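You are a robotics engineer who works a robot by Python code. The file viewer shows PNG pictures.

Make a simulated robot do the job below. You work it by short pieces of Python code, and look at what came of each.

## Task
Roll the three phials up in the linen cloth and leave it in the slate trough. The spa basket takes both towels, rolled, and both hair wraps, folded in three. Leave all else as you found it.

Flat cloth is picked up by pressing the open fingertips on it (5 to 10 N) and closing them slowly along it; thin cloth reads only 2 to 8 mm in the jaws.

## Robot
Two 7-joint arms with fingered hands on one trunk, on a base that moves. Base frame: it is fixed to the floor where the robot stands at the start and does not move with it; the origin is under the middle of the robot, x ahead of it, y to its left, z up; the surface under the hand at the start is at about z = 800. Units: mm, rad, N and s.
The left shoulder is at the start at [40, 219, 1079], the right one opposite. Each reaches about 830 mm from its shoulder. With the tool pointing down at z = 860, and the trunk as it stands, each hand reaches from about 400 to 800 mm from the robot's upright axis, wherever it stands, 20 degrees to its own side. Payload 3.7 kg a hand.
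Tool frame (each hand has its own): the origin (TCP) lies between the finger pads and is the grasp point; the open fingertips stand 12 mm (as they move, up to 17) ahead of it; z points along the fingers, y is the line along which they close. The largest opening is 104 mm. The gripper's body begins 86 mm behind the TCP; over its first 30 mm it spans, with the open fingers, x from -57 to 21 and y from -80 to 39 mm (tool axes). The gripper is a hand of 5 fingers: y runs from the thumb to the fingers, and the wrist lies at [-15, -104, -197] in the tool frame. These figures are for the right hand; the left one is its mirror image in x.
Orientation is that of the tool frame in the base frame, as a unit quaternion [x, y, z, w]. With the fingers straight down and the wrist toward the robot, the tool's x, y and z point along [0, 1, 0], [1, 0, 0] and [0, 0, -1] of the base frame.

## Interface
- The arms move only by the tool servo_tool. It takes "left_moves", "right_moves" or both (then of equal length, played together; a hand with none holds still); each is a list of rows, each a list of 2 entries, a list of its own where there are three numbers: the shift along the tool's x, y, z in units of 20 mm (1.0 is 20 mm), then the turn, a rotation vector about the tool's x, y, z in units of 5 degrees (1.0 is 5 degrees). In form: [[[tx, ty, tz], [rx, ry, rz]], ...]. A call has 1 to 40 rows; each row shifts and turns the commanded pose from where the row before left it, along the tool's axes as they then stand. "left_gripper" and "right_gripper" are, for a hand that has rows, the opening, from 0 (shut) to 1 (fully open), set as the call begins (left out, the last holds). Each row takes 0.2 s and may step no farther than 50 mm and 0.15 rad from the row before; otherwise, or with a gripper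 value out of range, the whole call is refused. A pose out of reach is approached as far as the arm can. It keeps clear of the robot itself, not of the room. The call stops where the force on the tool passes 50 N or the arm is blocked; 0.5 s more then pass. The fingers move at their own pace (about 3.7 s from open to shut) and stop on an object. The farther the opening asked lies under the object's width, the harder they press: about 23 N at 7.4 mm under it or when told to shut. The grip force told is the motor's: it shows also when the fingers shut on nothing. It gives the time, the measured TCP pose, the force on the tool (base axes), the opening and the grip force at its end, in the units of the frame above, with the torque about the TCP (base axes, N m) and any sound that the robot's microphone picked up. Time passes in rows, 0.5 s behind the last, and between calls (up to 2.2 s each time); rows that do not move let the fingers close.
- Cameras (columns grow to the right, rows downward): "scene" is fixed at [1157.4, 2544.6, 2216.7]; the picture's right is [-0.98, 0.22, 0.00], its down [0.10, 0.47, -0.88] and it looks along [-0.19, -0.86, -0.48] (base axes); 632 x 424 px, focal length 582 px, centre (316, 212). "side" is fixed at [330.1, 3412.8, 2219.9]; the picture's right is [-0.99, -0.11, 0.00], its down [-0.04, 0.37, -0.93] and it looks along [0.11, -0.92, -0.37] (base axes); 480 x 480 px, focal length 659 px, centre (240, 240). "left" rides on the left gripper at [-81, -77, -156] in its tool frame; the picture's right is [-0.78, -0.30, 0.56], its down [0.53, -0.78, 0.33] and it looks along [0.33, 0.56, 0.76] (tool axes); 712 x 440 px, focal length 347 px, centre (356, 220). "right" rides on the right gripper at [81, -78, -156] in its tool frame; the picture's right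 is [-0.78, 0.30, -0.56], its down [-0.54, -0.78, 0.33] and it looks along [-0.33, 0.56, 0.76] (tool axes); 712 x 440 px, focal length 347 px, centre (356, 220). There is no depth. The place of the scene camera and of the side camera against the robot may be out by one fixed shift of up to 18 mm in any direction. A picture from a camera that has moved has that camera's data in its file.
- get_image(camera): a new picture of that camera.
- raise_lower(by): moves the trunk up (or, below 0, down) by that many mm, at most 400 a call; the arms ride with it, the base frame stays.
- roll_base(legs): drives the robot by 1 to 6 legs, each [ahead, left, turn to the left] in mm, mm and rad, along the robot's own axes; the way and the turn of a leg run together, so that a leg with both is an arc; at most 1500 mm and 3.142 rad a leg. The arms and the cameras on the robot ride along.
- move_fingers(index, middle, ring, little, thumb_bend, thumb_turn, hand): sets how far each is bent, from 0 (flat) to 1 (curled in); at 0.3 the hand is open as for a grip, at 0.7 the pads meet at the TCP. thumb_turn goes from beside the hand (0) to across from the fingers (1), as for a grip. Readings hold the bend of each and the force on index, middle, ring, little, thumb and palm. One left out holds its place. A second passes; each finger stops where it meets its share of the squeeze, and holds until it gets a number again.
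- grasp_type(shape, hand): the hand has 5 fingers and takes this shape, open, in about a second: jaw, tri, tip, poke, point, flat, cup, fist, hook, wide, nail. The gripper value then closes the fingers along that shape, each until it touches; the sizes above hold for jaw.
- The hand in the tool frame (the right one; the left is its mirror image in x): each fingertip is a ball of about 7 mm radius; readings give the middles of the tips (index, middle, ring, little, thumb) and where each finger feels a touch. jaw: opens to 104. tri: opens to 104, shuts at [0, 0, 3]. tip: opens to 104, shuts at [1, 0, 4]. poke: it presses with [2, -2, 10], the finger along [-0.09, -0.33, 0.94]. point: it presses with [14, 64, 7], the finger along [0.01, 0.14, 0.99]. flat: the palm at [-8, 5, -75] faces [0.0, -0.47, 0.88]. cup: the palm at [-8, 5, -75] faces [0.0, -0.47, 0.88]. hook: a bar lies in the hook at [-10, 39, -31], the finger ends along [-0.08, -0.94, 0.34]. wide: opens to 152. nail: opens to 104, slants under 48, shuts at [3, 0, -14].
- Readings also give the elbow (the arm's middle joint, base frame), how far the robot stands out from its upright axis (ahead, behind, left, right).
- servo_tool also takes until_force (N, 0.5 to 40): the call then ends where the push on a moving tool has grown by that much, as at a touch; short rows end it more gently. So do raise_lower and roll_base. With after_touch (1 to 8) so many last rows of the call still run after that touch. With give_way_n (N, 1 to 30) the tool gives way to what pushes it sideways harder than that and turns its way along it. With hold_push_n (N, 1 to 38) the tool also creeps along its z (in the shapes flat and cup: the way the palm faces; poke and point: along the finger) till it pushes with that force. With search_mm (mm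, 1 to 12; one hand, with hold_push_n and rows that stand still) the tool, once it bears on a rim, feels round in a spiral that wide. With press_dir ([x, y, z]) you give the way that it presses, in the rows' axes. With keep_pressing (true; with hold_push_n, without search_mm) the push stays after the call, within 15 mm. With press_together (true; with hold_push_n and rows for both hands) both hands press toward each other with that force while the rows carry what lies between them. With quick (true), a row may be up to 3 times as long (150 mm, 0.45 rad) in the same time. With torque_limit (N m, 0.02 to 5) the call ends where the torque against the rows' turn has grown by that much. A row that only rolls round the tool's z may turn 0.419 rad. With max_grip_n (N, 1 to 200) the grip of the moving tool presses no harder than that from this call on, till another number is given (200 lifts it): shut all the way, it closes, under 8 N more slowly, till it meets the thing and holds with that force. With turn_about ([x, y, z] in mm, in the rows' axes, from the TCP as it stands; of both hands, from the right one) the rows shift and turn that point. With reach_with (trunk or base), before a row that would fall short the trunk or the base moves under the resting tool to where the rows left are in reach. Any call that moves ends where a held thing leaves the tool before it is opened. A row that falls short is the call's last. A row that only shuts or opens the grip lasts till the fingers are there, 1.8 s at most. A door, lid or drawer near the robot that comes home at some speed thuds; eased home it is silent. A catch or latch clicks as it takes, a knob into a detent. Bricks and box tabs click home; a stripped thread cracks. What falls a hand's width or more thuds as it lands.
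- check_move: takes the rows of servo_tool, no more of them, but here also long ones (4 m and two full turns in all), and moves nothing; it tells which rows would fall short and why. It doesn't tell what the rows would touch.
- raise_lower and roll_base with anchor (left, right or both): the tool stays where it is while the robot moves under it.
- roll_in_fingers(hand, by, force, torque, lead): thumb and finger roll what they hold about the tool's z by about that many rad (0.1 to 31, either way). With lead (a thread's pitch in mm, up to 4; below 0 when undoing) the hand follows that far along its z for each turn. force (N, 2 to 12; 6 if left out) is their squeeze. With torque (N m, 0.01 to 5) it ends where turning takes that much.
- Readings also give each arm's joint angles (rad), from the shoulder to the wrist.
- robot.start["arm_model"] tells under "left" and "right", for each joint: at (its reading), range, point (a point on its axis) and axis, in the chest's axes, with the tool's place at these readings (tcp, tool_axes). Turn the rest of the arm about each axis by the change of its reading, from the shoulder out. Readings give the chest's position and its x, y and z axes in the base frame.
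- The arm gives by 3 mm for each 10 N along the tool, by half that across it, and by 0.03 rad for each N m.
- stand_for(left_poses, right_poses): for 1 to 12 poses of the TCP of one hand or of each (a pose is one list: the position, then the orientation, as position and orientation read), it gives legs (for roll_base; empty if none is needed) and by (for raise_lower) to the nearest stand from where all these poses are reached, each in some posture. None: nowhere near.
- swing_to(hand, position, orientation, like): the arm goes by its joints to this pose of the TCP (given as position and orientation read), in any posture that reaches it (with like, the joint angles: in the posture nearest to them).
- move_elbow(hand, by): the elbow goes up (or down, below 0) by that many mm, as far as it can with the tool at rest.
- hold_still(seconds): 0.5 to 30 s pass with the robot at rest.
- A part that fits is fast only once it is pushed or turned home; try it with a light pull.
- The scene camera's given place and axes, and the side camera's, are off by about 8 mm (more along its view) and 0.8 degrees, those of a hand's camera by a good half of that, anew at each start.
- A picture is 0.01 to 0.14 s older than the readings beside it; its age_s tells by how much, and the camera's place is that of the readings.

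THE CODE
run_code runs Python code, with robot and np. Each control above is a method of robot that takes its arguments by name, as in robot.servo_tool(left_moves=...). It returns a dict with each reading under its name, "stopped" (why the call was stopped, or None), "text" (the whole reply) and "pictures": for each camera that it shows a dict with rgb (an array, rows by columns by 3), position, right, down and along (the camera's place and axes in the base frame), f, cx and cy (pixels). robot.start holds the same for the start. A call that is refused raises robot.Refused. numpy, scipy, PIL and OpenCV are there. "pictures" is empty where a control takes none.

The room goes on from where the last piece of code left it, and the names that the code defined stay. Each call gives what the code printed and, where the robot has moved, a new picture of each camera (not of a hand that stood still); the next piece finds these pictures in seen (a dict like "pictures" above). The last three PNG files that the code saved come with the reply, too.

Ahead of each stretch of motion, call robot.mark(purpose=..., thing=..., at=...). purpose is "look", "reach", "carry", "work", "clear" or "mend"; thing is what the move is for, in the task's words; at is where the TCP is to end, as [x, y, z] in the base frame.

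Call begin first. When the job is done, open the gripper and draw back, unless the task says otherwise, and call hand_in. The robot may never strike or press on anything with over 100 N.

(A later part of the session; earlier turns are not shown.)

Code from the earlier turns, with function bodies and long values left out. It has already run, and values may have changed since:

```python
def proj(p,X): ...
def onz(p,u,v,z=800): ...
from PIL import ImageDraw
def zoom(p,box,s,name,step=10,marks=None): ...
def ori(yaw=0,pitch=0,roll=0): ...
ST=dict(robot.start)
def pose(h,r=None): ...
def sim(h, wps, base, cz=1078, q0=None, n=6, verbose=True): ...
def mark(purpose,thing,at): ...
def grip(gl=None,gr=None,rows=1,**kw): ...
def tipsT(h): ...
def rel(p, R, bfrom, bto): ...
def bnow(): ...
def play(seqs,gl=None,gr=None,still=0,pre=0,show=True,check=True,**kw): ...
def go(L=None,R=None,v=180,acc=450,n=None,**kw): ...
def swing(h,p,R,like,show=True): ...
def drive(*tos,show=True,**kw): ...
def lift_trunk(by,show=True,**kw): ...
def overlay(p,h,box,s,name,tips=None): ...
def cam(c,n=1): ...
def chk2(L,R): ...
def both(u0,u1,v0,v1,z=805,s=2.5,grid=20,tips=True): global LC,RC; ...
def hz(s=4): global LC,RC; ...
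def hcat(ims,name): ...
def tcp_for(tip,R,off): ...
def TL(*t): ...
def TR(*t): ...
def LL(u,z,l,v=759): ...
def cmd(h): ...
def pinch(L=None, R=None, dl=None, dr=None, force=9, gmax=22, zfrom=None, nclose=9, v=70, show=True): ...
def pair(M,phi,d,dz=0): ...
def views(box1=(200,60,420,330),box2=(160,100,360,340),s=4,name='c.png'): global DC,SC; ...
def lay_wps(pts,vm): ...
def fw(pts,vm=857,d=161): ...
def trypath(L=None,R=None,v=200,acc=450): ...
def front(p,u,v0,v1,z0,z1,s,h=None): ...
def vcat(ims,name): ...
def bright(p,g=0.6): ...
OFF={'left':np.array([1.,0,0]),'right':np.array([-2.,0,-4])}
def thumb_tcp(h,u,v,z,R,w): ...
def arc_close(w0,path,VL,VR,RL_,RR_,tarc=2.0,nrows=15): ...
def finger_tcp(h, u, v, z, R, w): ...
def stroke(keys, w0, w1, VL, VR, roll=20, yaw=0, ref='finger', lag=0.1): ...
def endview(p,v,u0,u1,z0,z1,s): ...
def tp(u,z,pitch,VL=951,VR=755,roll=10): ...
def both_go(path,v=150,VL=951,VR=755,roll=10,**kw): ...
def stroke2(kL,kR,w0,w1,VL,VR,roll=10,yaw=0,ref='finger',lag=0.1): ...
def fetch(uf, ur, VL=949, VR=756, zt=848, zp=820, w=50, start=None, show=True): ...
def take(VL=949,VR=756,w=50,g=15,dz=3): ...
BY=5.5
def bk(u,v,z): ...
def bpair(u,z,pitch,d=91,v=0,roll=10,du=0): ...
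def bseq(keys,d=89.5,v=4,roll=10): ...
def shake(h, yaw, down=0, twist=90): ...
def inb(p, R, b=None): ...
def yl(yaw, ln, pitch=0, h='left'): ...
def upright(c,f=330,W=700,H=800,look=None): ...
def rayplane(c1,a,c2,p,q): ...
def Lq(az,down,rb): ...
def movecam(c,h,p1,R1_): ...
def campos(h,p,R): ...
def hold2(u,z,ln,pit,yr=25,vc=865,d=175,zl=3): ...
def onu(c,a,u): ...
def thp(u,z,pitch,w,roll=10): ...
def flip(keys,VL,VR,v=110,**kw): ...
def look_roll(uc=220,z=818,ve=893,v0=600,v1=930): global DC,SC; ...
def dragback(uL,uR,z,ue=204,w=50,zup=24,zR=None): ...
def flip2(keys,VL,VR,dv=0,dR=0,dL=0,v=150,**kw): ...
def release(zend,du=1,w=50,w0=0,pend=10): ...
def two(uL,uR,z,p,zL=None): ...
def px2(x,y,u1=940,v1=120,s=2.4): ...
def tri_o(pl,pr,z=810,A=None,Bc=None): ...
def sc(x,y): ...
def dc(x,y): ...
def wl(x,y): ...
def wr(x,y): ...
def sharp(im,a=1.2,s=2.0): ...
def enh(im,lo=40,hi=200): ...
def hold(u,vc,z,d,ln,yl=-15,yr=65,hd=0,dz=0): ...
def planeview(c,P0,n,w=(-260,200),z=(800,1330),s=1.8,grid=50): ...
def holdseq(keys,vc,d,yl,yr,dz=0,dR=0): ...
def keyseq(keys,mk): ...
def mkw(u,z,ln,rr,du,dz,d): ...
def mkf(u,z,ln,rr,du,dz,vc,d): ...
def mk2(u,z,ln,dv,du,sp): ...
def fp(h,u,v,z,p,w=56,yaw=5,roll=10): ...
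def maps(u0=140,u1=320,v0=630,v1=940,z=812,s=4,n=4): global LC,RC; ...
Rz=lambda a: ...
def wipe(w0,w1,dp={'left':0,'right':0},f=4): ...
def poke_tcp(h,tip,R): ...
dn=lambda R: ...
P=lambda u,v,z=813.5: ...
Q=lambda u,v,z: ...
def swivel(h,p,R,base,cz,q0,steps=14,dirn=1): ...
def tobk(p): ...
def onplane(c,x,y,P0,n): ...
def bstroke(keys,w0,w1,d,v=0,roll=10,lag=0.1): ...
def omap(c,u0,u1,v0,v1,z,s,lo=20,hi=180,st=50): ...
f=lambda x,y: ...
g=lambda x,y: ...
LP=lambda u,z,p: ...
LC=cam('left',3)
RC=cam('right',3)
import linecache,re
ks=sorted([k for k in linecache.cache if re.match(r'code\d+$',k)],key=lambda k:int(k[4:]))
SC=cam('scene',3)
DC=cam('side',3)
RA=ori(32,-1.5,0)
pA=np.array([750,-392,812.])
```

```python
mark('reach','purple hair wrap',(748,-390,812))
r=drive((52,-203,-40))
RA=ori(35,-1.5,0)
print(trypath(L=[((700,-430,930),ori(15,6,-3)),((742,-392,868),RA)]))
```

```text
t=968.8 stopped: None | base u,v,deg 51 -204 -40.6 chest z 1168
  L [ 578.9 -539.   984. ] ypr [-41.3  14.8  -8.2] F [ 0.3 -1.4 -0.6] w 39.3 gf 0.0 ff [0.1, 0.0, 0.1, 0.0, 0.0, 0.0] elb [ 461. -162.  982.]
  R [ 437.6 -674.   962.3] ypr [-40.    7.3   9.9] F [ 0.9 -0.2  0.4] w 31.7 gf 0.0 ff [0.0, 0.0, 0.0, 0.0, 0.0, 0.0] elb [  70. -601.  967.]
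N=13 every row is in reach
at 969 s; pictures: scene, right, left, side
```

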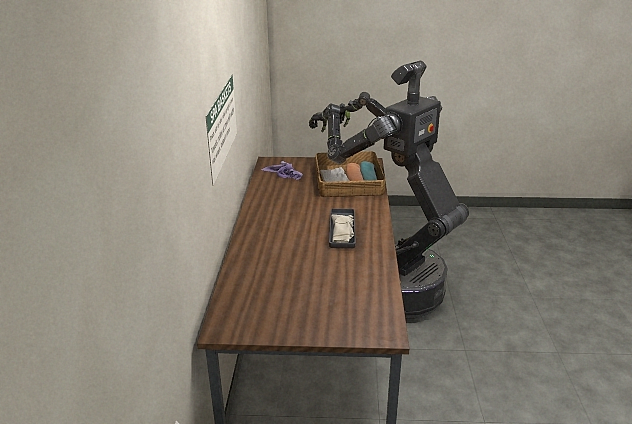

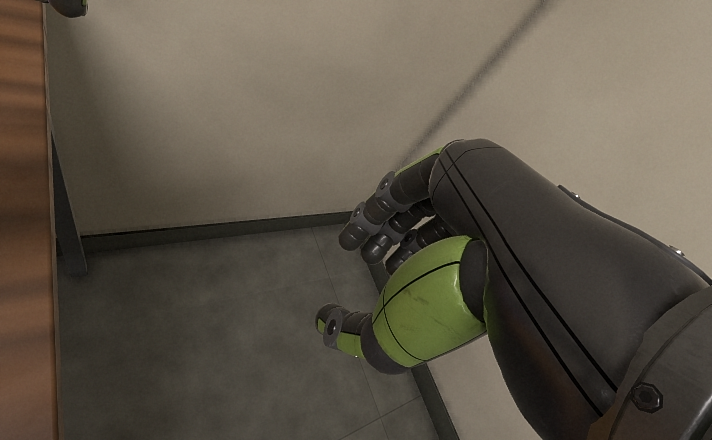

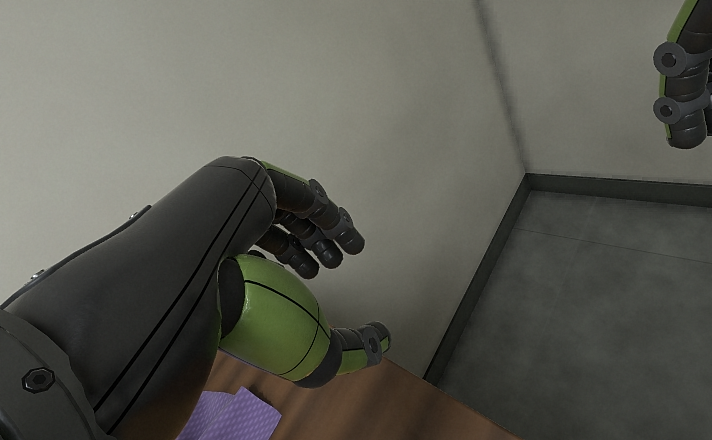

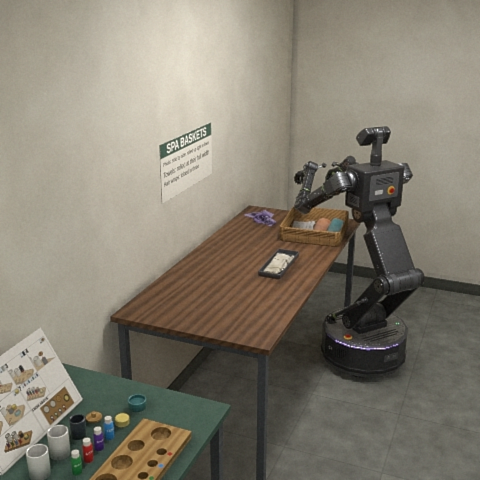

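```python
r=go(L=[((700,-430,935),ori(15,6,-3)),((742,-392,862),RA)],v=190,gl=43/104)
LC=cam('left',4); PL3=LC
im=omap(LC,660,940,-470,-230,804,4,st=20); d=ImageDraw.Draw(im)
for t in tipsT('left'):
    x=(-230-t[1])*4;y=(940-t[0])*4; d.ellipse([x-28,y-28,x+28,y+28],outline=(255,0,0))
im.save('a.png')
```

```text
t=972.1 stopped: None | base u,v,deg 51 -204 -40.5 chest z 1167
  L [ 745.1 -395.   862.6] ypr [34.1 -1.1 -1.1] F [ 0.2 -1.1 -0.7] w 41.2 gf 0.1 ff [0.0, 0.0, 0.0, 0.0, 0.0, 0.0] elb [ 463. -211. 1022.]
  R [ 437.  -672.4  963.1] ypr [-39.9   7.4   9.8] F [ 0.9 -0.1  0.6] w 31.7 gf 0.1 ff [0.0, 0.0, 0.0, 0.1, 0.1, 0.0] elb [  71. -601.  966.]
   > left joints allow a turn about the tool's z of: [2.269, -0.175]
at 972 s; pictures: scene, left, side, a.png
```

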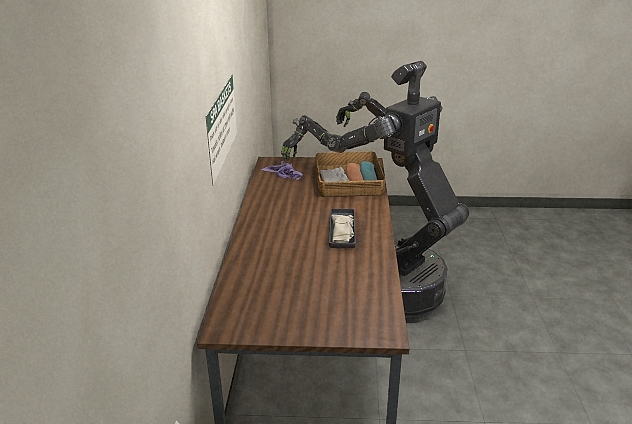

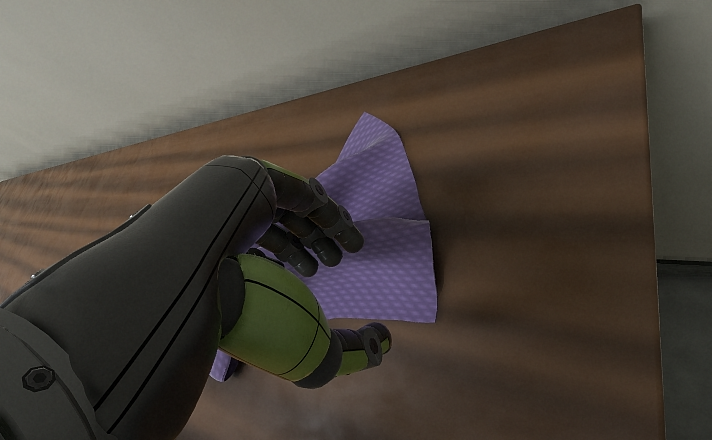

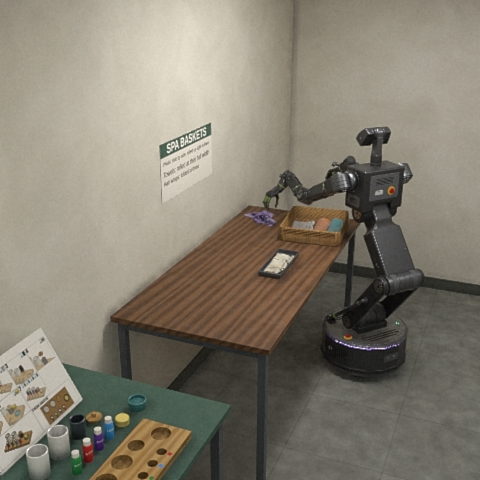

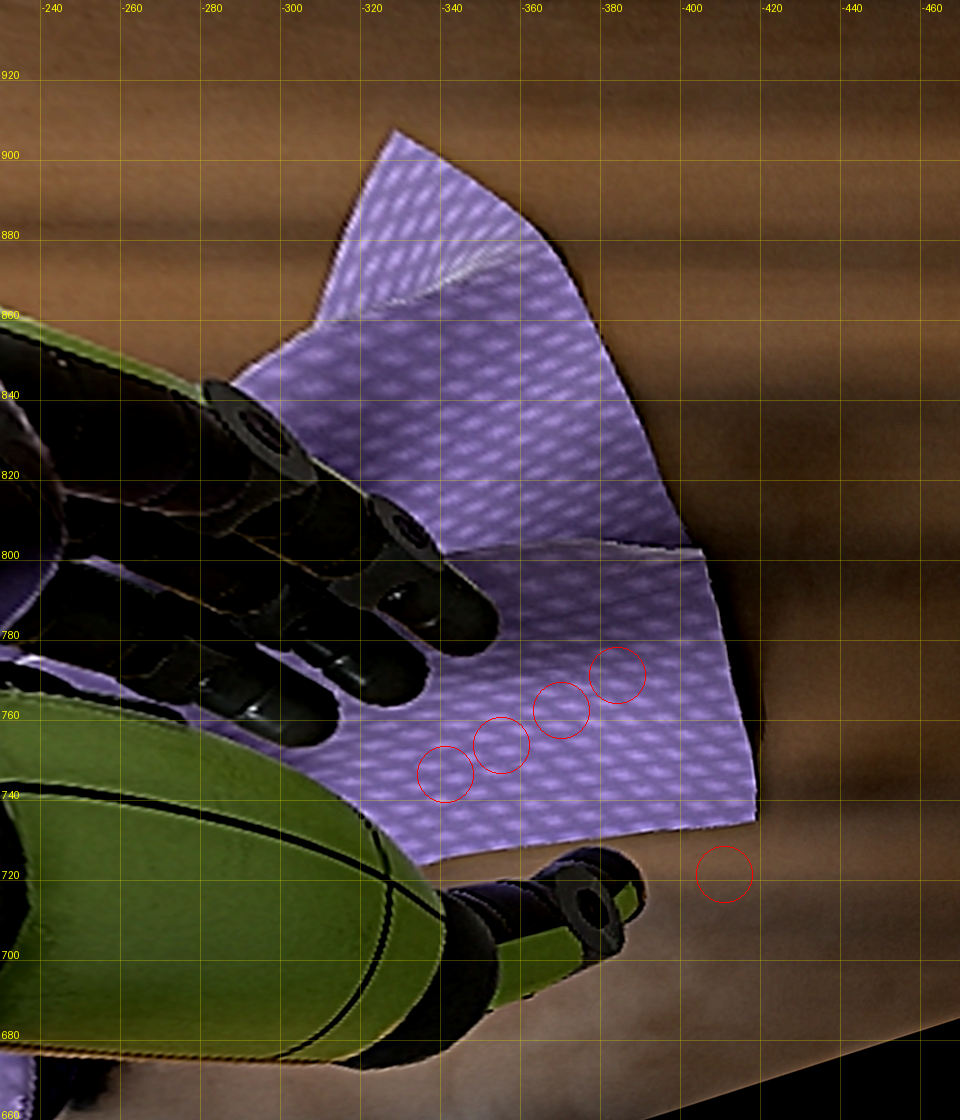

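```python
for yaw,pit,rl in((42,-2.5,-4),(46,-3,-6),(38,-1.5,0)):
    RA=ori(yaw,pit,rl); th=np.array([742,-411.5,811.]); pA=th-RA@np.array([0,-28,3.])
    print(yaw,pA.round(),trypath(L=[(pA+[0,0,15],RA),(pA+[0,0,-6],RA)]))
    print([ (pA+RA@np.array(t)).round(1) for t in([-6,27.5,4],[11,27.5,4.5],[27,28,0.5],[0,-28,3])])
print([ (pose('left')[1].T@(t-pose('left')[0])).round(1) for t in tipsT('left')])
```

```text
42 [ 763. -393.  813.] N=4 every row is in reach
[array([ 787.2, -378.9,  808. ]), array([ 775.9, -366.4,  806.3]), array([ 765.5, -353.9,  809.2]), array([ 742. , -411.5,  811. ])]
46 [ 761. -391.  813.] N=5 every row is in reach
[array([ 784.9, -375.9,  807.7]), array([ 772.6, -364.2,  805.5]), array([ 761.3, -352.5,  807.7]), array([ 742. , -411.5,  811. ])]
38 [ 764. -394.  813.] N=4 every row is in reach
[array([ 789.4, -382.1,  808.5]), array([ 778.9, -368.7,  808. ]), array([ 769.5, -355.7,  812. ]), array([ 742. , -411.5,  811. ])]
[array([-5.6, 27.7,  3.9]), array([10.9, 28.1,  3.9]), array([28.1, 29.1, -0.7]), array([ 43.4,  30.9, -11.4]), array([ -0. , -28.6,   3.1])]
at 972 s; pictures: scene, side
```

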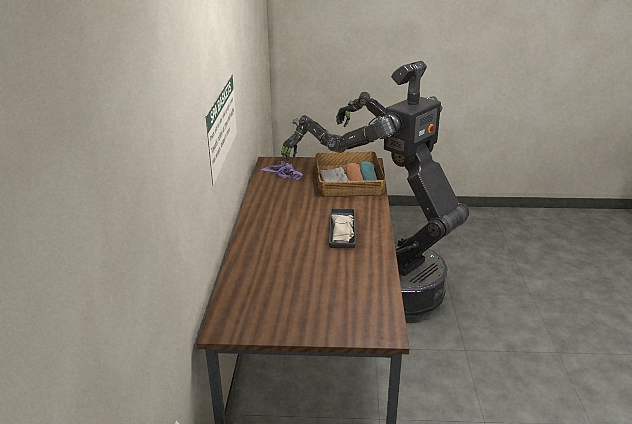

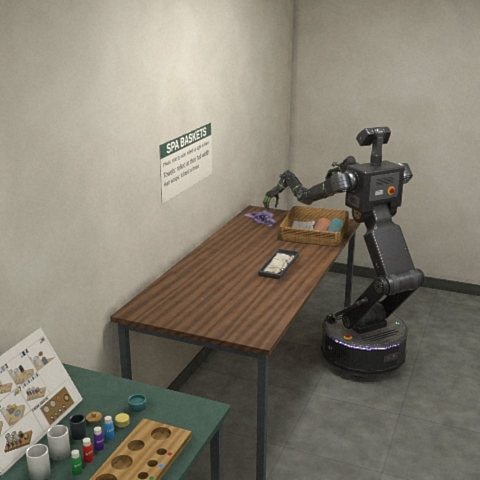

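```python
RA=ori(44,-1,-3); th=np.array([742.5,-411,812.]); pA=th-RA@np.array([0,-28.5,3.]); e=np.array([np.cos(np.radians(44)),np.sin(np.radians(44)),0])
pinch(L=(pA,RA),dl=13*e,force=9,gmax=22,nclose=10)
LC=cam('left',3)
enh(sharp(zoom(LC,(240,120,500,400),4,None,step=0),0.7),5,150).save('a.png')
```

```text
t=975.2 stopped: None | base u,v,deg 51 -204 -40.5 chest z 1167
  L [ 764.4 -392.4  816.8] ypr [43.  -0.3 -4.2] F [-1.2  0.6  9.4] w 41.6 gf 0.1 ff [0.0, 0.0, 0.0, 0.0, 0.0, 0.1] elb [ 459. -236. 1046.]
  R [ 436.2 -672.3  963.5] ypr [-39.9   7.4   9.8] F [ 0.8 -0.1  0.5] w 31.7 gf 0.0 ff [0.0, 0.0, 0.0, 0.0, 0.1, 0.0] elb [  71. -601.  967.]
   > left joints allow a turn about the tool's z of: [2.269, 0.0]
t=977.7 stopped: None | base u,v,deg 51 -204 -40.5 chest z 1167
  L [ 775.  -384.2  815.5] ypr [42.9 -0.7 -4.3] F [-0.  -0.3  7.2] w 0.0 gf 21.9 ff [0.0, 0.0, 0.1, 0.1, 0.0, 0.0] elb [ 464. -233. 1051.]
  R [ 436.5 -672.5  963.2] ypr [-40.    7.4   9.7] F [ 0.9 -0.1  0.3] w 31.7 gf 0.1 ff [0.0, 0.1, 0.0, 0.1, 0.0, 0.1] elb [  71. -601.  967.]
   > left joints allow a turn about the tool's z of: [2.269, 0.0]
left [[-7.5, 4.0, 3.0], [11.9, 3.5, 2.7], [27.4, 1.3, 0.1], [42.5, 2.3, -11.8], [2.2, 3.8, -0.2]]
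at 978 s; pictures: scene, left, side, a.png
```

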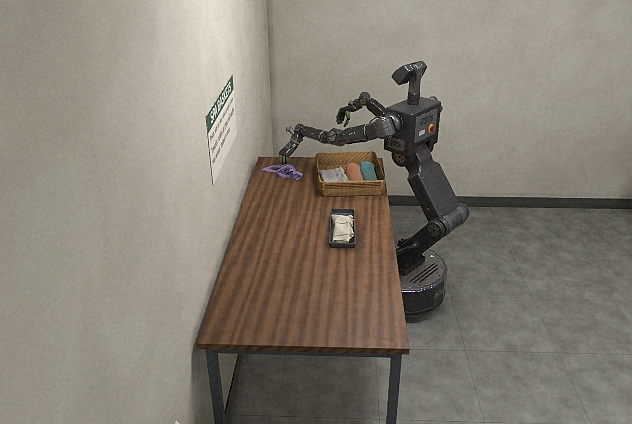

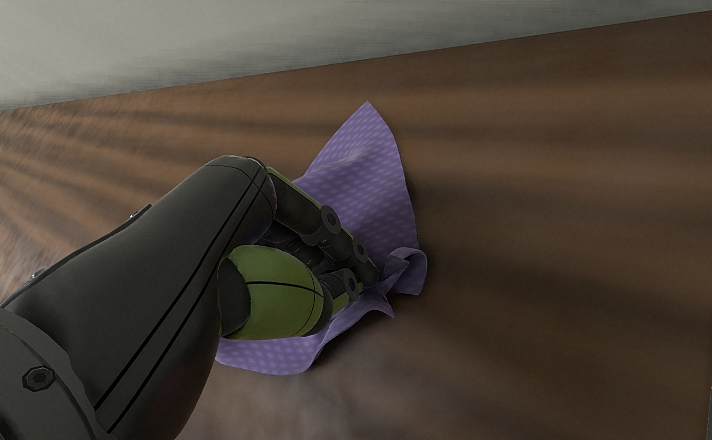

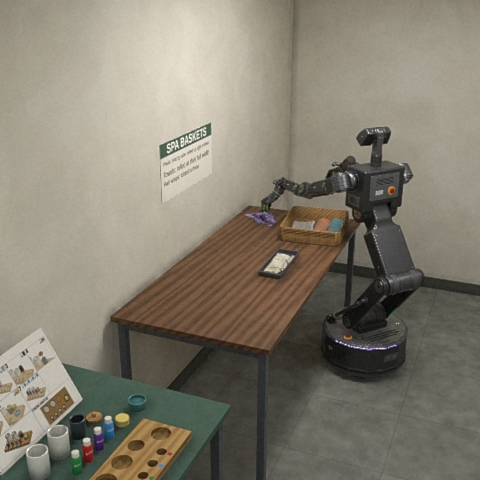

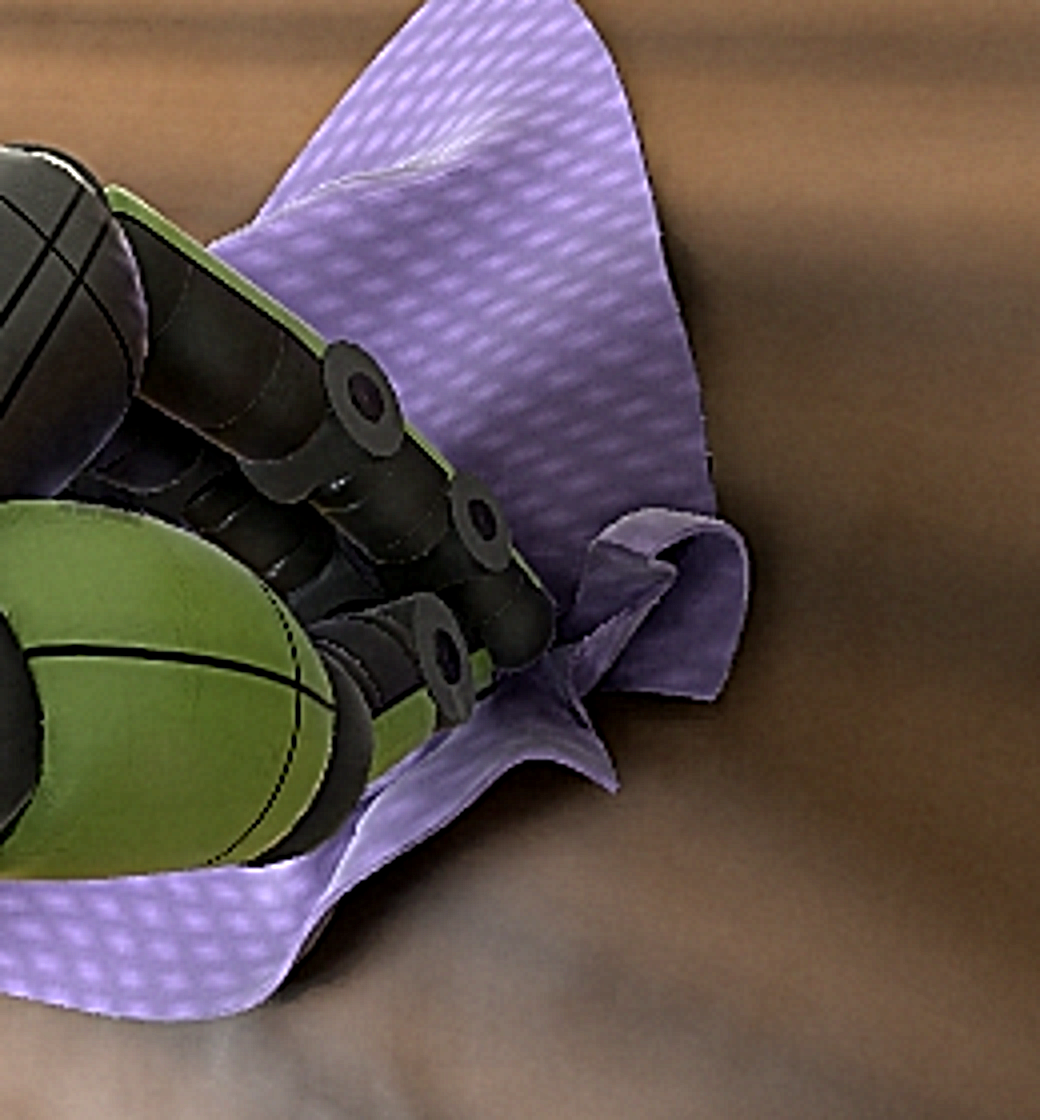

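```python
mark('carry','purple hair wrap',(720,-300,1285))
p0,R0_=pose('left')
r=go(L=[(p0+[0,0,20],RA),(p0+[-4,2,62],ori(38,4,-3))],v=80)
print(ST['left_fingertips'])
LC=cam('left',3)
enh(sharp(zoom(LC,(240,120,500,400),4,None,step=0),0.7),5,150).save('a.png')
```

```text
t=979.5 stopped: None | base u,v,deg 51 -204 -40.5 chest z 1167
  L [ 768.6 -380.8  874.7] ypr [37.4  4.  -3.8] F [ 0.1 -1.4 -0.5] w 0.0 gf 3.2 ff [0.0, 0.0, 0.1, 0.1, 0.0, 0.1] elb [ 467. -206. 1024.]
  R [ 436.9 -672.4  963. ] ypr [-40.    7.4   9.7] F [ 0.6 -0.   0.6] w 31.7 gf 0.1 ff [0.0, 0.1, 0.1, 0.0, 0.0, 0.0] elb [  71. -601.  967.]
   > left joints allow a turn about the tool's z of: [2.443, -0.175]
[[-7.4, 1.1, 2.3], [12.0, 2.9, 2.3], [27.5, 3.7, 0.4], [42.6, 6.1, -11.4], [1.2, 7.7, -2.8]]
at 980 s; pictures: scene, left, side, a.png
```

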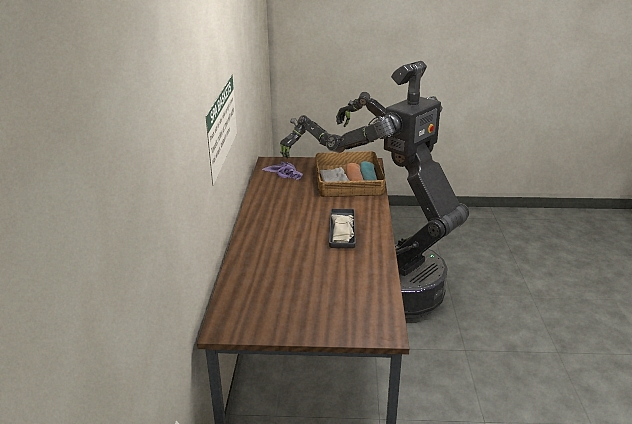

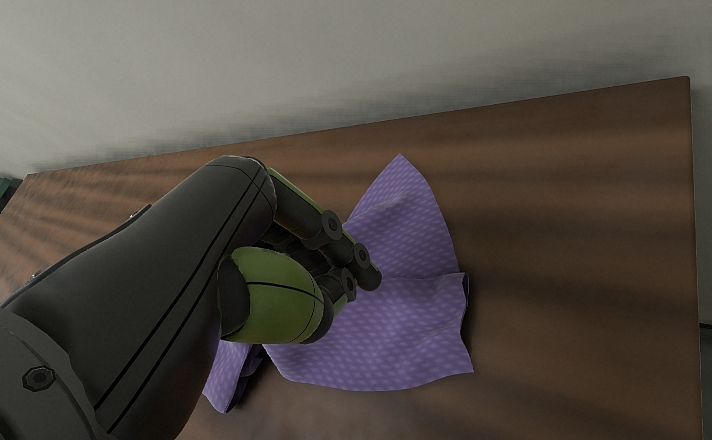

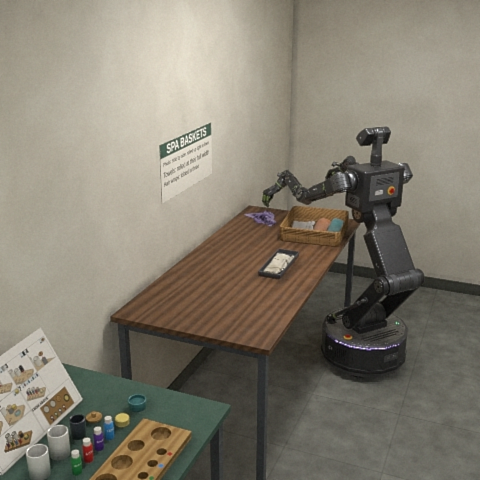

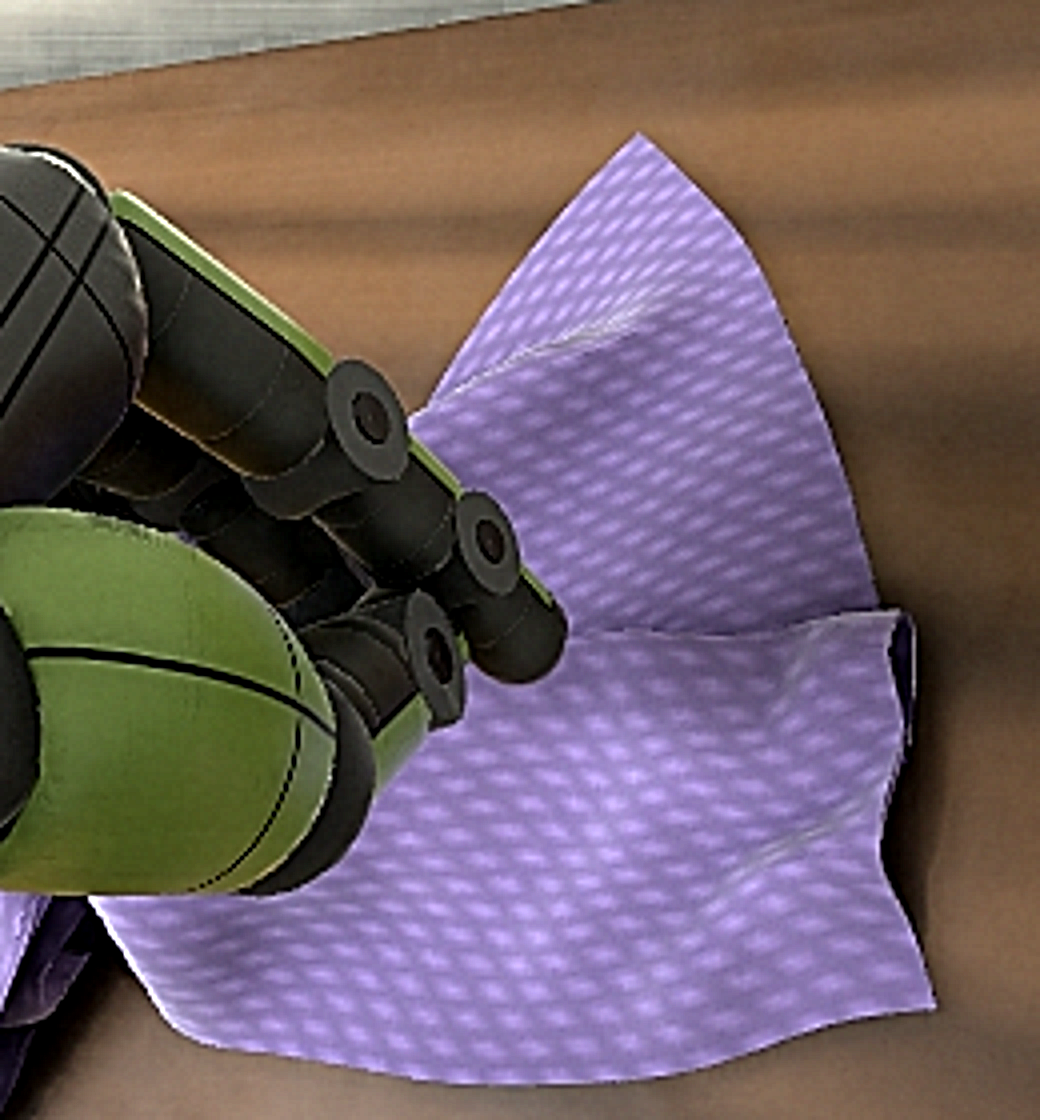

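```python
LC=cam('left',5); PL4=LC
def omap2(c,u0,u1,v0,v1,z,s,h=None,lo=20,hi=180,st=20):
    im=omap(c,u0,u1,v0,v1,z,s,lo,hi,st); d=ImageDraw.Draw(im)
    if h:
        for t in tipsT(h):
            x=(v1-t[1])*s;y=(u1-t[0])*s; d.ellipse([x-7*s,y-7*s,x+7*s,y+7*s],outline=(255,0,0))
    return im
omap2(LC,660,940,-470,-230,804,4,'left').save('a.png')
views((235,140,335,200),(225,190,305,238),9)
print(LC['position'].round())
```

```text
[ 741. -491. 1029.]
at 980 s; pictures: a.png, c.png
```

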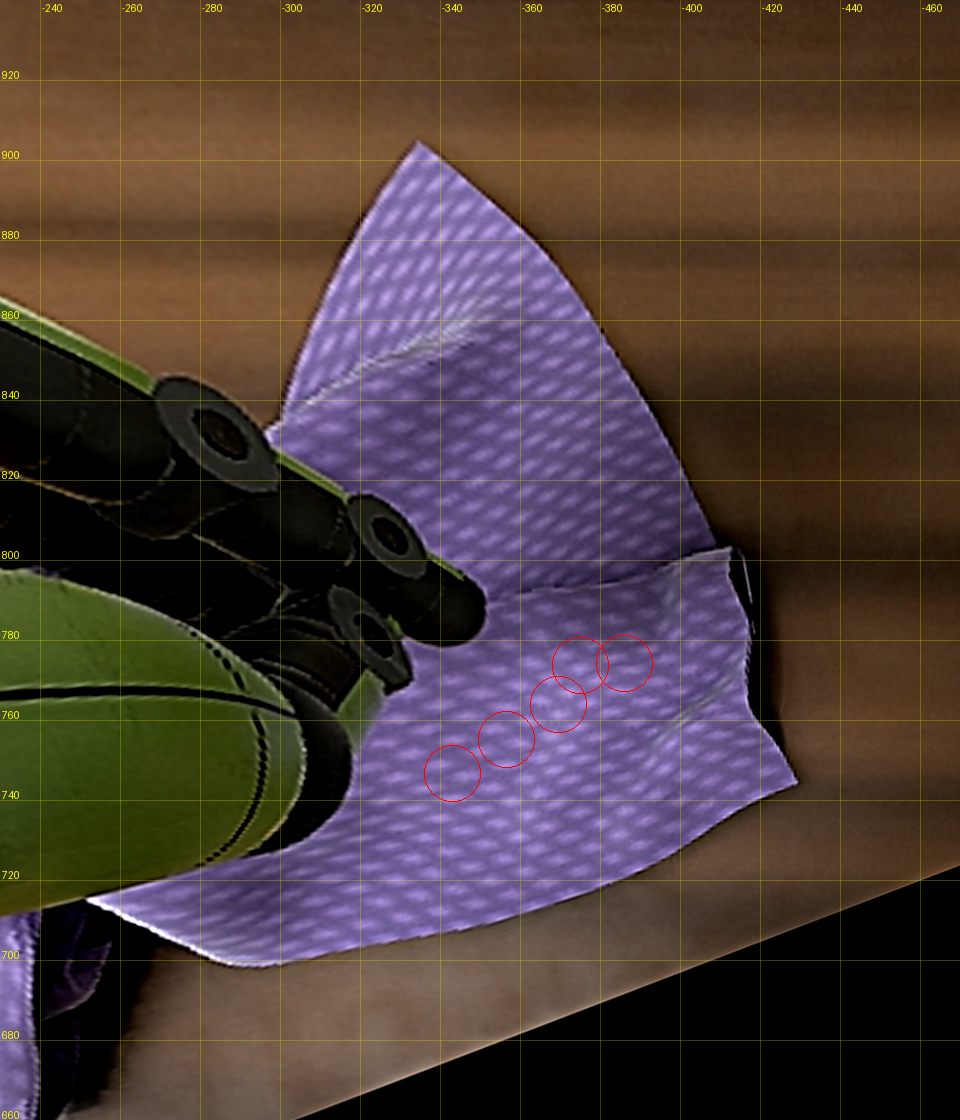

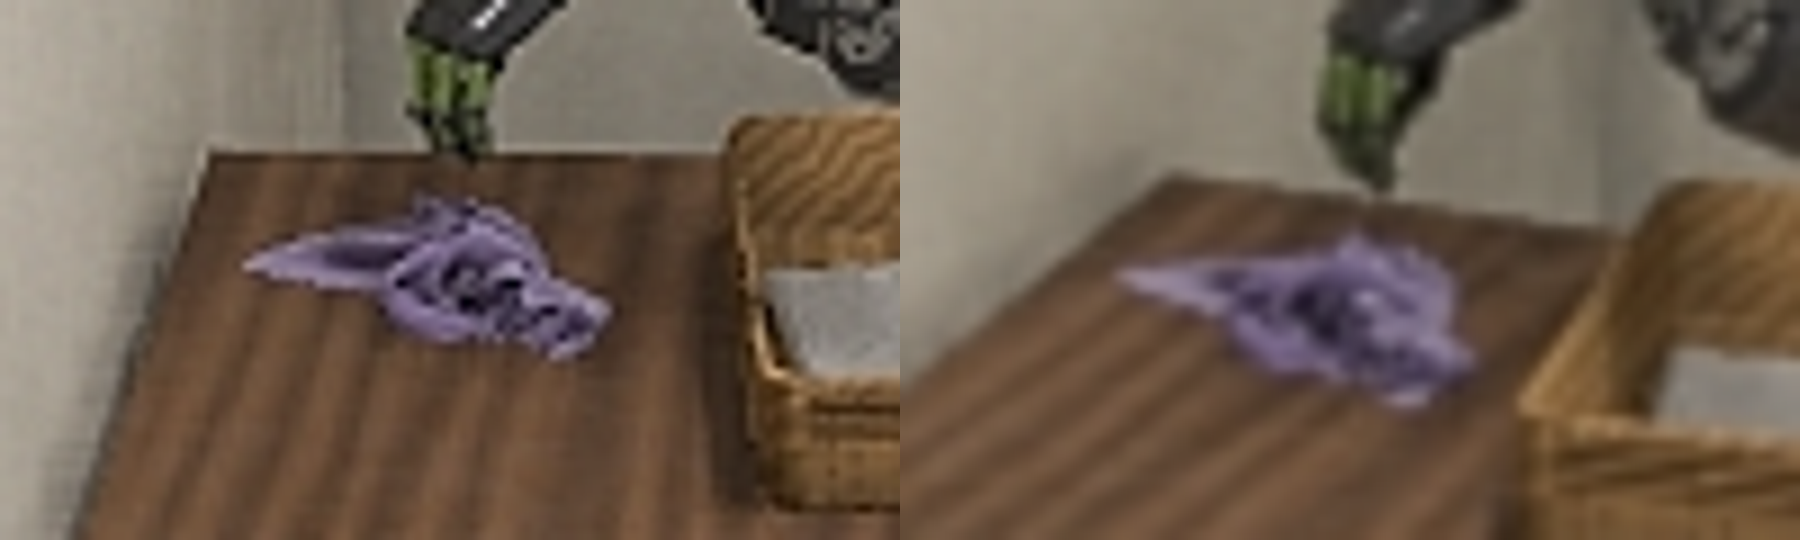

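```python
mark('mend','purple hair wrap',(700,-405,812))
RD=ori(34,-1,-3)
r=go(L=[((753,-396,835),RD),((752,-398,815),RD)],v=90,show=False)
r=play({'left':[]},still=3,hold_push_n=3)
p0=cmd('left')[0]
r=go(L=[(p0+[-54,-7,0],RD)],v=60,hold_push_n=3)
p0=pose('left')[0]
r=go(L=[(p0+[0,0,18],RD),((712,-392,858),ori(42,0,-2))],v=60,show=False)
r=grip(gl=52/104,rows=1)
LC=cam('left',5); PL5=LC
omap2(LC,640,920,-480,-240,804,4,'left').save('a.png')
```

```text
t=982.2 stopped: None | base u,v,deg 51 -204 -40.5 chest z 1167
  L [ 752.1 -398.9  814.9] ypr [33.1 -0.7 -4.1] F [-0.2 -1.1  3.7] w 0.0 gf 22.0 ff [0.1, 0.1, 0.0, 0.1, 0.1, 0.1] elb [ 454. -209. 1007.]
  R [ 436.5 -672.3  963.1] ypr [-40.1   7.4   9.8] F [ 0.7 -0.   0.6] w 31.7 gf 0.1 ff [0.0, 0.0, 0.0, 0.1, 0.0, 0.0] elb [  71. -601.  967.]
   > left joints allow a turn about the tool's z of: [2.094, -0.175]
t=983.8 stopped: None | base u,v,deg 51 -204 -40.5 chest z 1167
  L [ 698.6 -405.4  814.7] ypr [32.9 -0.5 -4. ] F [ 0.8 -0.6  2.9] w 0.0 gf 22.0 ff [0.0, 0.1, 0.1, 0.0, 0.1, 0.1] elb [ 433. -195.  970.]
  R [ 436.7 -672.3  963.1] ypr [-39.9   7.4   9.7] F [ 0.6 -0.   0.6] w 31.7 gf 0.0 ff [0.0, 0.0, 0.0, 0.0, 0.0, 0.1] elb [  71. -601.  967.]
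   > left joints allow a turn about the tool's z of: [2.618, -0.524]
t=986.9 stopped: None | base u,v,deg 51 -204 -40.5 chest z 1167
  L [ 711.1 -391.5  855.5] ypr [40.9  0.  -3.1] F [-0.3 -0.9 -0.6] w 52.1 gf 0.1 ff [0.1, 0.0, 0.1, 0.1, 0.1, 0.1] elb [ 445. -206.  992.]
  R [ 436.8 -672.3  963. ] ypr [-40.1   7.4   9.8] F [ 0.8 -0.2  0.4] w 31.7 gf 0.1 ff [0.1, 0.0, 0.0, 0.1, 0.0, 0.0] elb [  71. -601.  967.]
   > left joints allow a turn about the tool's z of: [2.793, -0.524]
at 987 s; pictures: scene, left, side, a.png
```

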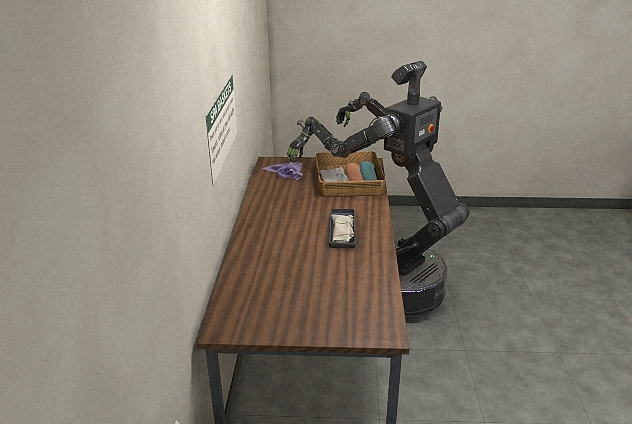

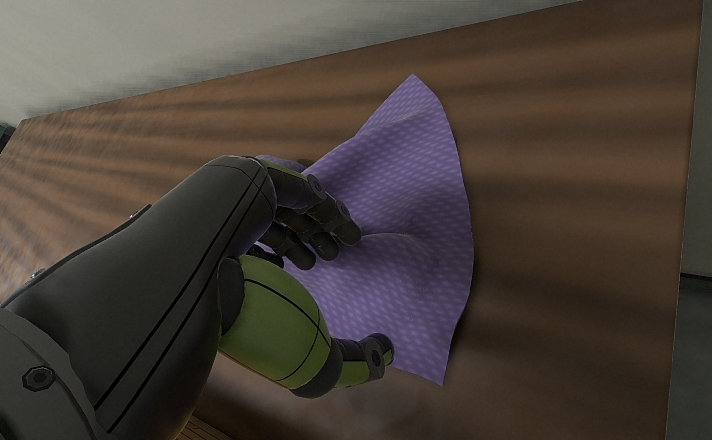

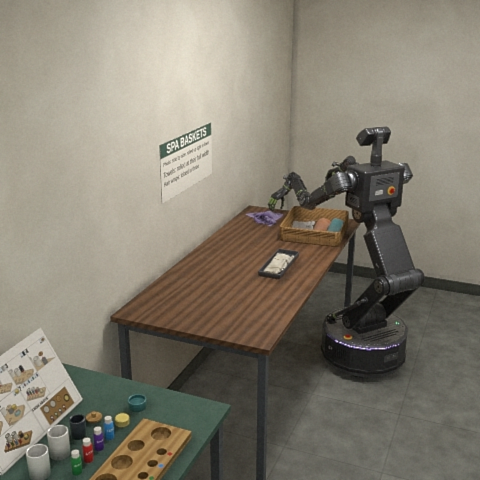

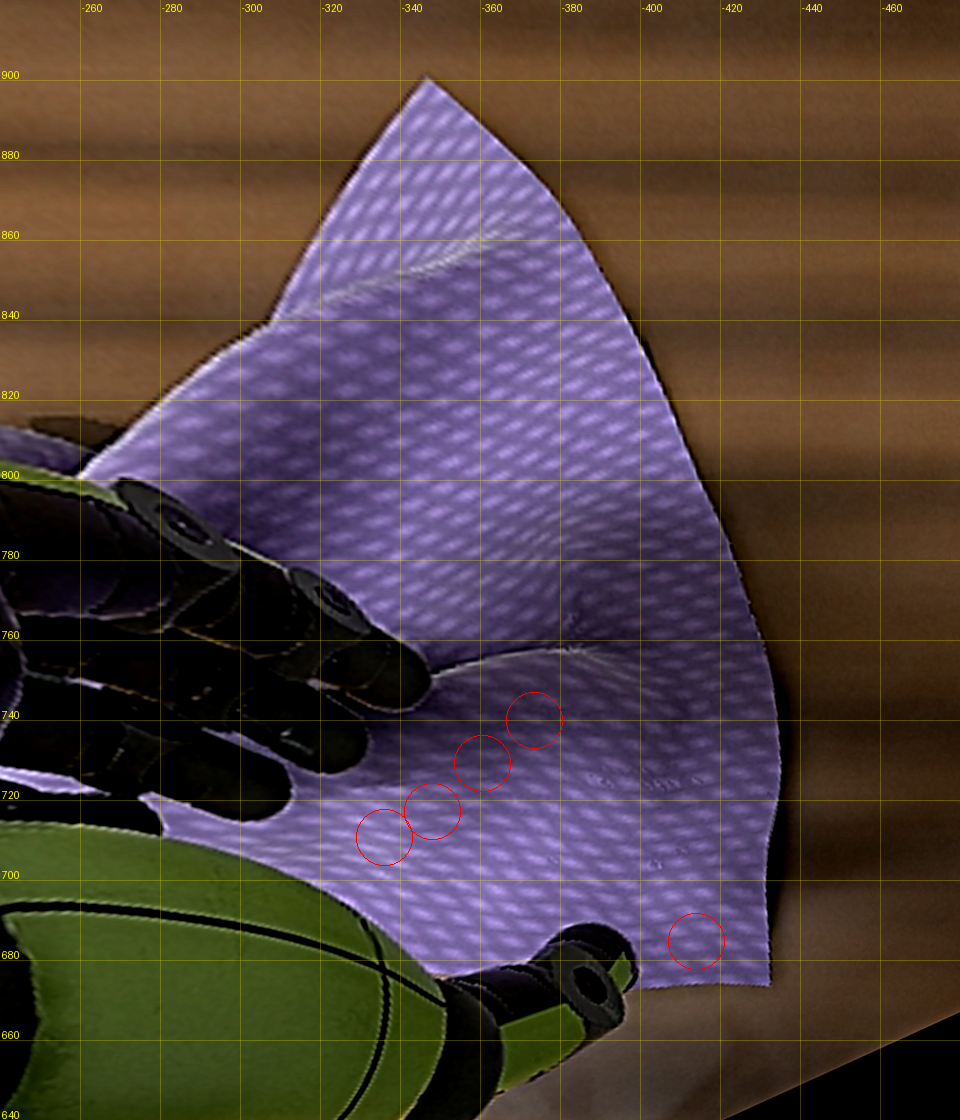

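```python
mark('reach','purple hair wrap',(700,-404,815))
RA=ori(47,0.3,-0.5); th=np.array([688,-417,814.]); pA=th-RA@np.array([0,-33.5,3.]); e=np.array([np.cos(np.radians(47)),np.sin(np.radians(47)),0])
go(L=[(pA+[0,0,12],RA),(pA,RA)],v=70,show=False)
play({'left':[]},still=4,hold_push_n=9)
print(tipsT('left'),ST['left_fingertips'])
p0=cmd('left')[0]
play({'left':[(p0-13*e*s,RA) for s in(.15,.3,.45,.6,.75,.88,1)]},gl=15/104,still=1,hold_push_n=9,max_grip_n=22,check=False)
print(ST['left_fingertips'])
LC=cam('left',3)
enh(sharp(zoom(LC,(260,170,500,400),4.5,None,step=0),0.7),5,150).save('a.png')
```

```text
t=989.1 stopped: None | base u,v,deg 51 -204 -40.5 chest z 1167
  L [ 711.8 -393.5  814.8] ypr [46.2  0.3 -1.8] F [-1.8  0.4 10.8] w 52.1 gf 0.1 ff [0.0, 0.1, 0.0, 0.0, 0.0, 0.1] elb [ 439. -224. 1001.]
  R [ 436.  -672.3  963.2] ypr [-40.1   7.4   9.8] F [ 0.5 -0.1  0.2] w 31.7 gf 0.0 ff [0.0, 0.0, 0.0, 0.0, 0.0, 0.0] elb [  71. -601.  967.]
   > left joints allow a turn about the tool's z of: [2.793, -0.175]
[[ 738.7 -373.   811.8]
 [ 727.4 -361.8  810.8]
 [ 713.8 -349.9  814.4]
 [ 706.3 -338.6  824.9]
 [ 687.3 -417.2  810.8]] [[-5.2, 33.4, 3.4], [10.8, 33.6, 3.9], [28.7, 32.9, -0.3], [41.6, 35.8, -11.2], [1.3, -34.1, 3.8]]
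t=991.2 stopped: None | base u,v,deg 51 -204 -40.5 chest z 1167
  L [ 704.  -402.3  813.6] ypr [46.3  0.7 -2. ] F [ 0.9  1.1 10.7] w 10.9 gf 0.9 ff [0.0, 0.1, 0.0, 0.0, 0.0, 0.0] elb [ 434. -231. 1001.]
  R [ 436.1 -672.2  963.3] ypr [-40.1   7.4   9.8] F [ 0.5 -0.3  0.5] w 31.7 gf 0.0 ff [0.0, 0.0, 0.1, 0.0, 0.1, 0.1] elb [  71. -601.  967.]
   > left joints allow a turn about the tool's z of: [2.793, -0.175]
[[-5.9, 9.1, 3.2], [11.3, 12.0, 2.6], [27.9, 6.5, -0.2], [43.5, 8.7, -12.5], [-0.2, -7.1, 0.5]]
at 991 s; pictures: scene, left, side, a.png
```

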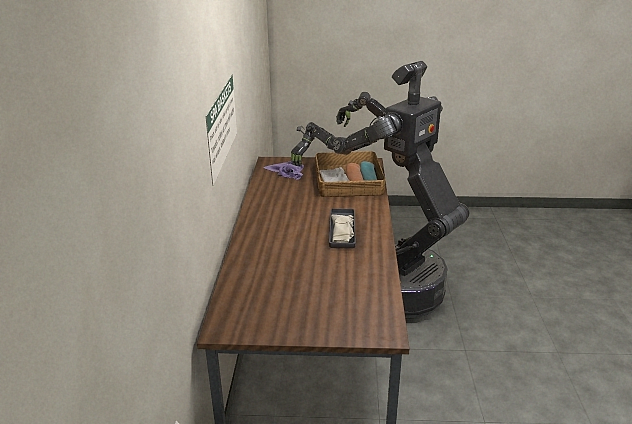

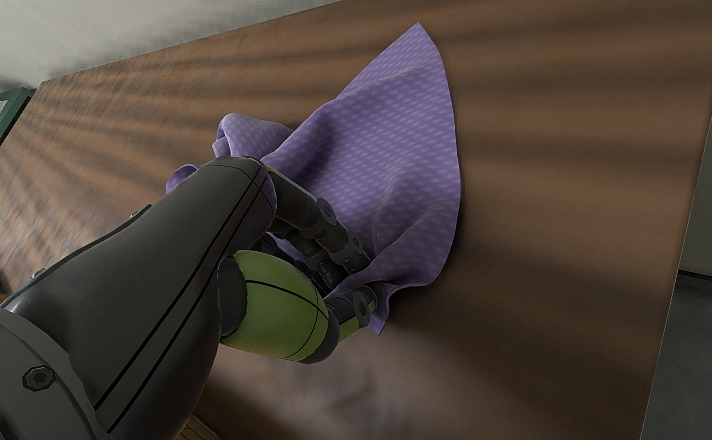

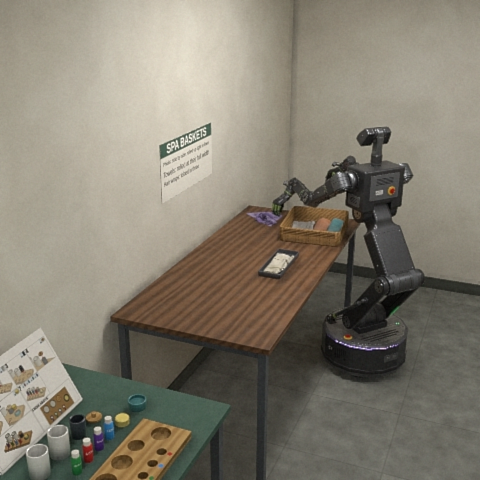

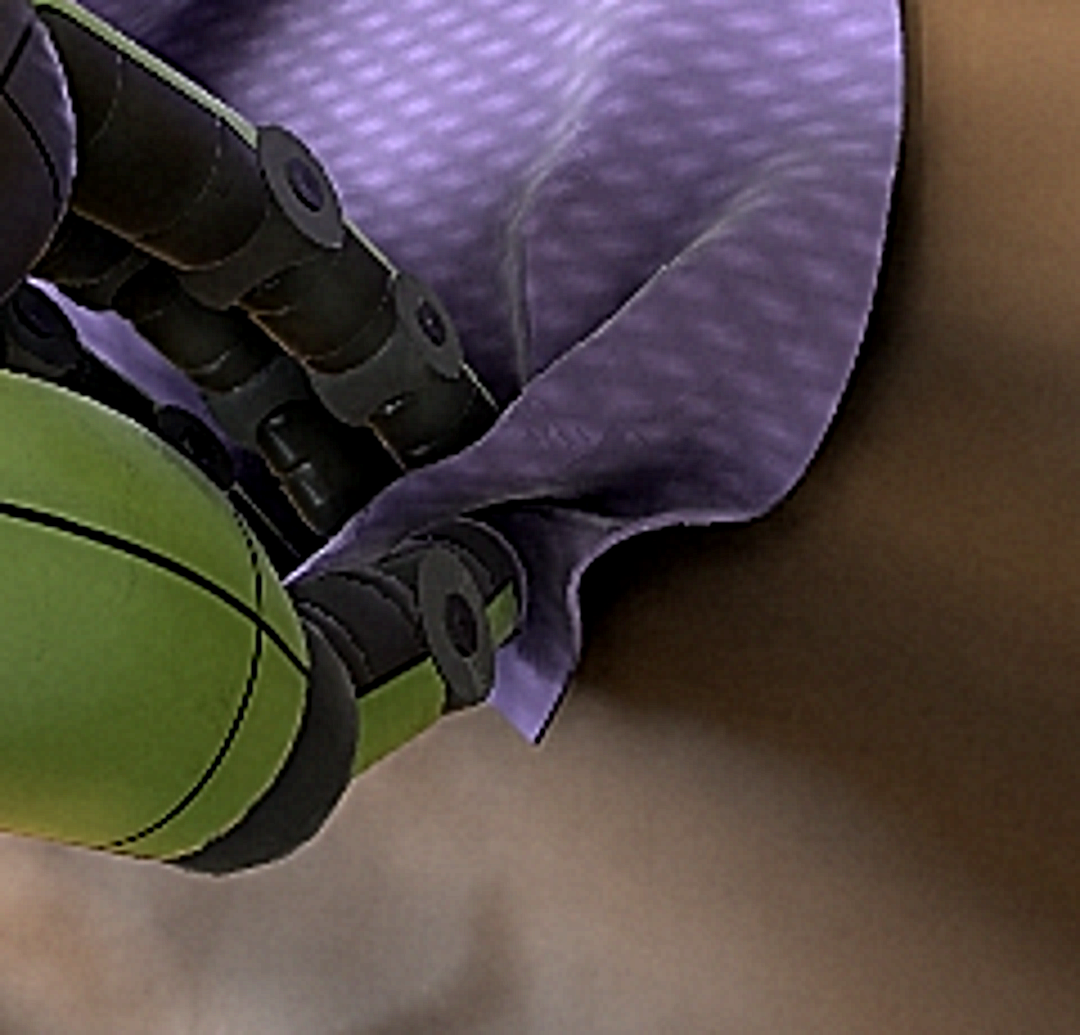

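```python
play({'left':[]},gl=0,still=3,hold_push_n=7,max_grip_n=20)
print(ST['left_fingertips'])
mark('carry','purple hair wrap',(700,-290,1285))
p0,R0_=pose('left')
r=go(L=[(p0+[0,0,25],RA),(p0+[12,8,90],ori(38,8,-2))],v=100)
print(ST['left_fingertips'])
LC=cam('left',3)
omap2(LC,620,920,-480,-160,804,3,'left').save('a.png')
```

```text
t=992.5 stopped: None | base u,v,deg 51 -204 -40.5 chest z 1167
  L [ 702.9 -403.7  814. ] ypr [46.2  0.6 -2. ] F [-0.3  0.1  8.3] w 3.3 gf 19.8 ff [0.0, 0.0, 0.0, 0.1, 0.0, 0.0] elb [ 434. -231. 1000.]
  R [ 435.9 -672.5  963.4] ypr [-40.1   7.4   9.8] F [ 0.6 -0.3  0.4] w 31.7 gf 0.2 ff [0.0, 0.0, 0.0, 0.0, 0.1, 0.0] elb [  71. -601.  967.]
   > left joints allow a turn about the tool's z of: [2.793, -0.175]
[[-5.2, 7.9, 2.9], [11.3, 8.5, 3.0], [27.7, 3.0, 1.3], [41.7, 5.7, -12.6], [-0.3, -5.7, 2.1]]
t=994.5 stopped: None | base u,v,deg 51 -204 -40.5 chest z 1167
  L [ 713.4 -392.9  900.9] ypr [37.3  8.  -3.1] F [-0.1 -0.8 -0.6] w 1.7 gf 19.4 ff [0.1, 0.0, 0.0, 0.1, 0.0, 0.0] elb [ 449. -208.  998.]
  R [ 436.8 -672.3  963. ] ypr [-40.1   7.4   9.8] F [ 0.6 -0.2  0.3] w 31.7 gf 0.0 ff [0.1, 0.0, 0.0, 0.1, 0.0, 0.2] elb [  71. -601.  967.]
   > left joints allow a turn about the tool's z of: [2.967, -0.524]
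[[-5.2, 7.9, 2.9], [11.0, 6.9, 2.9], [28.3, 2.3, 0.7], [43.3, 3.9, -11.5], [-0.3, -7.0, 1.7]]
at 995 s; pictures: scene, left, side, a.png
```

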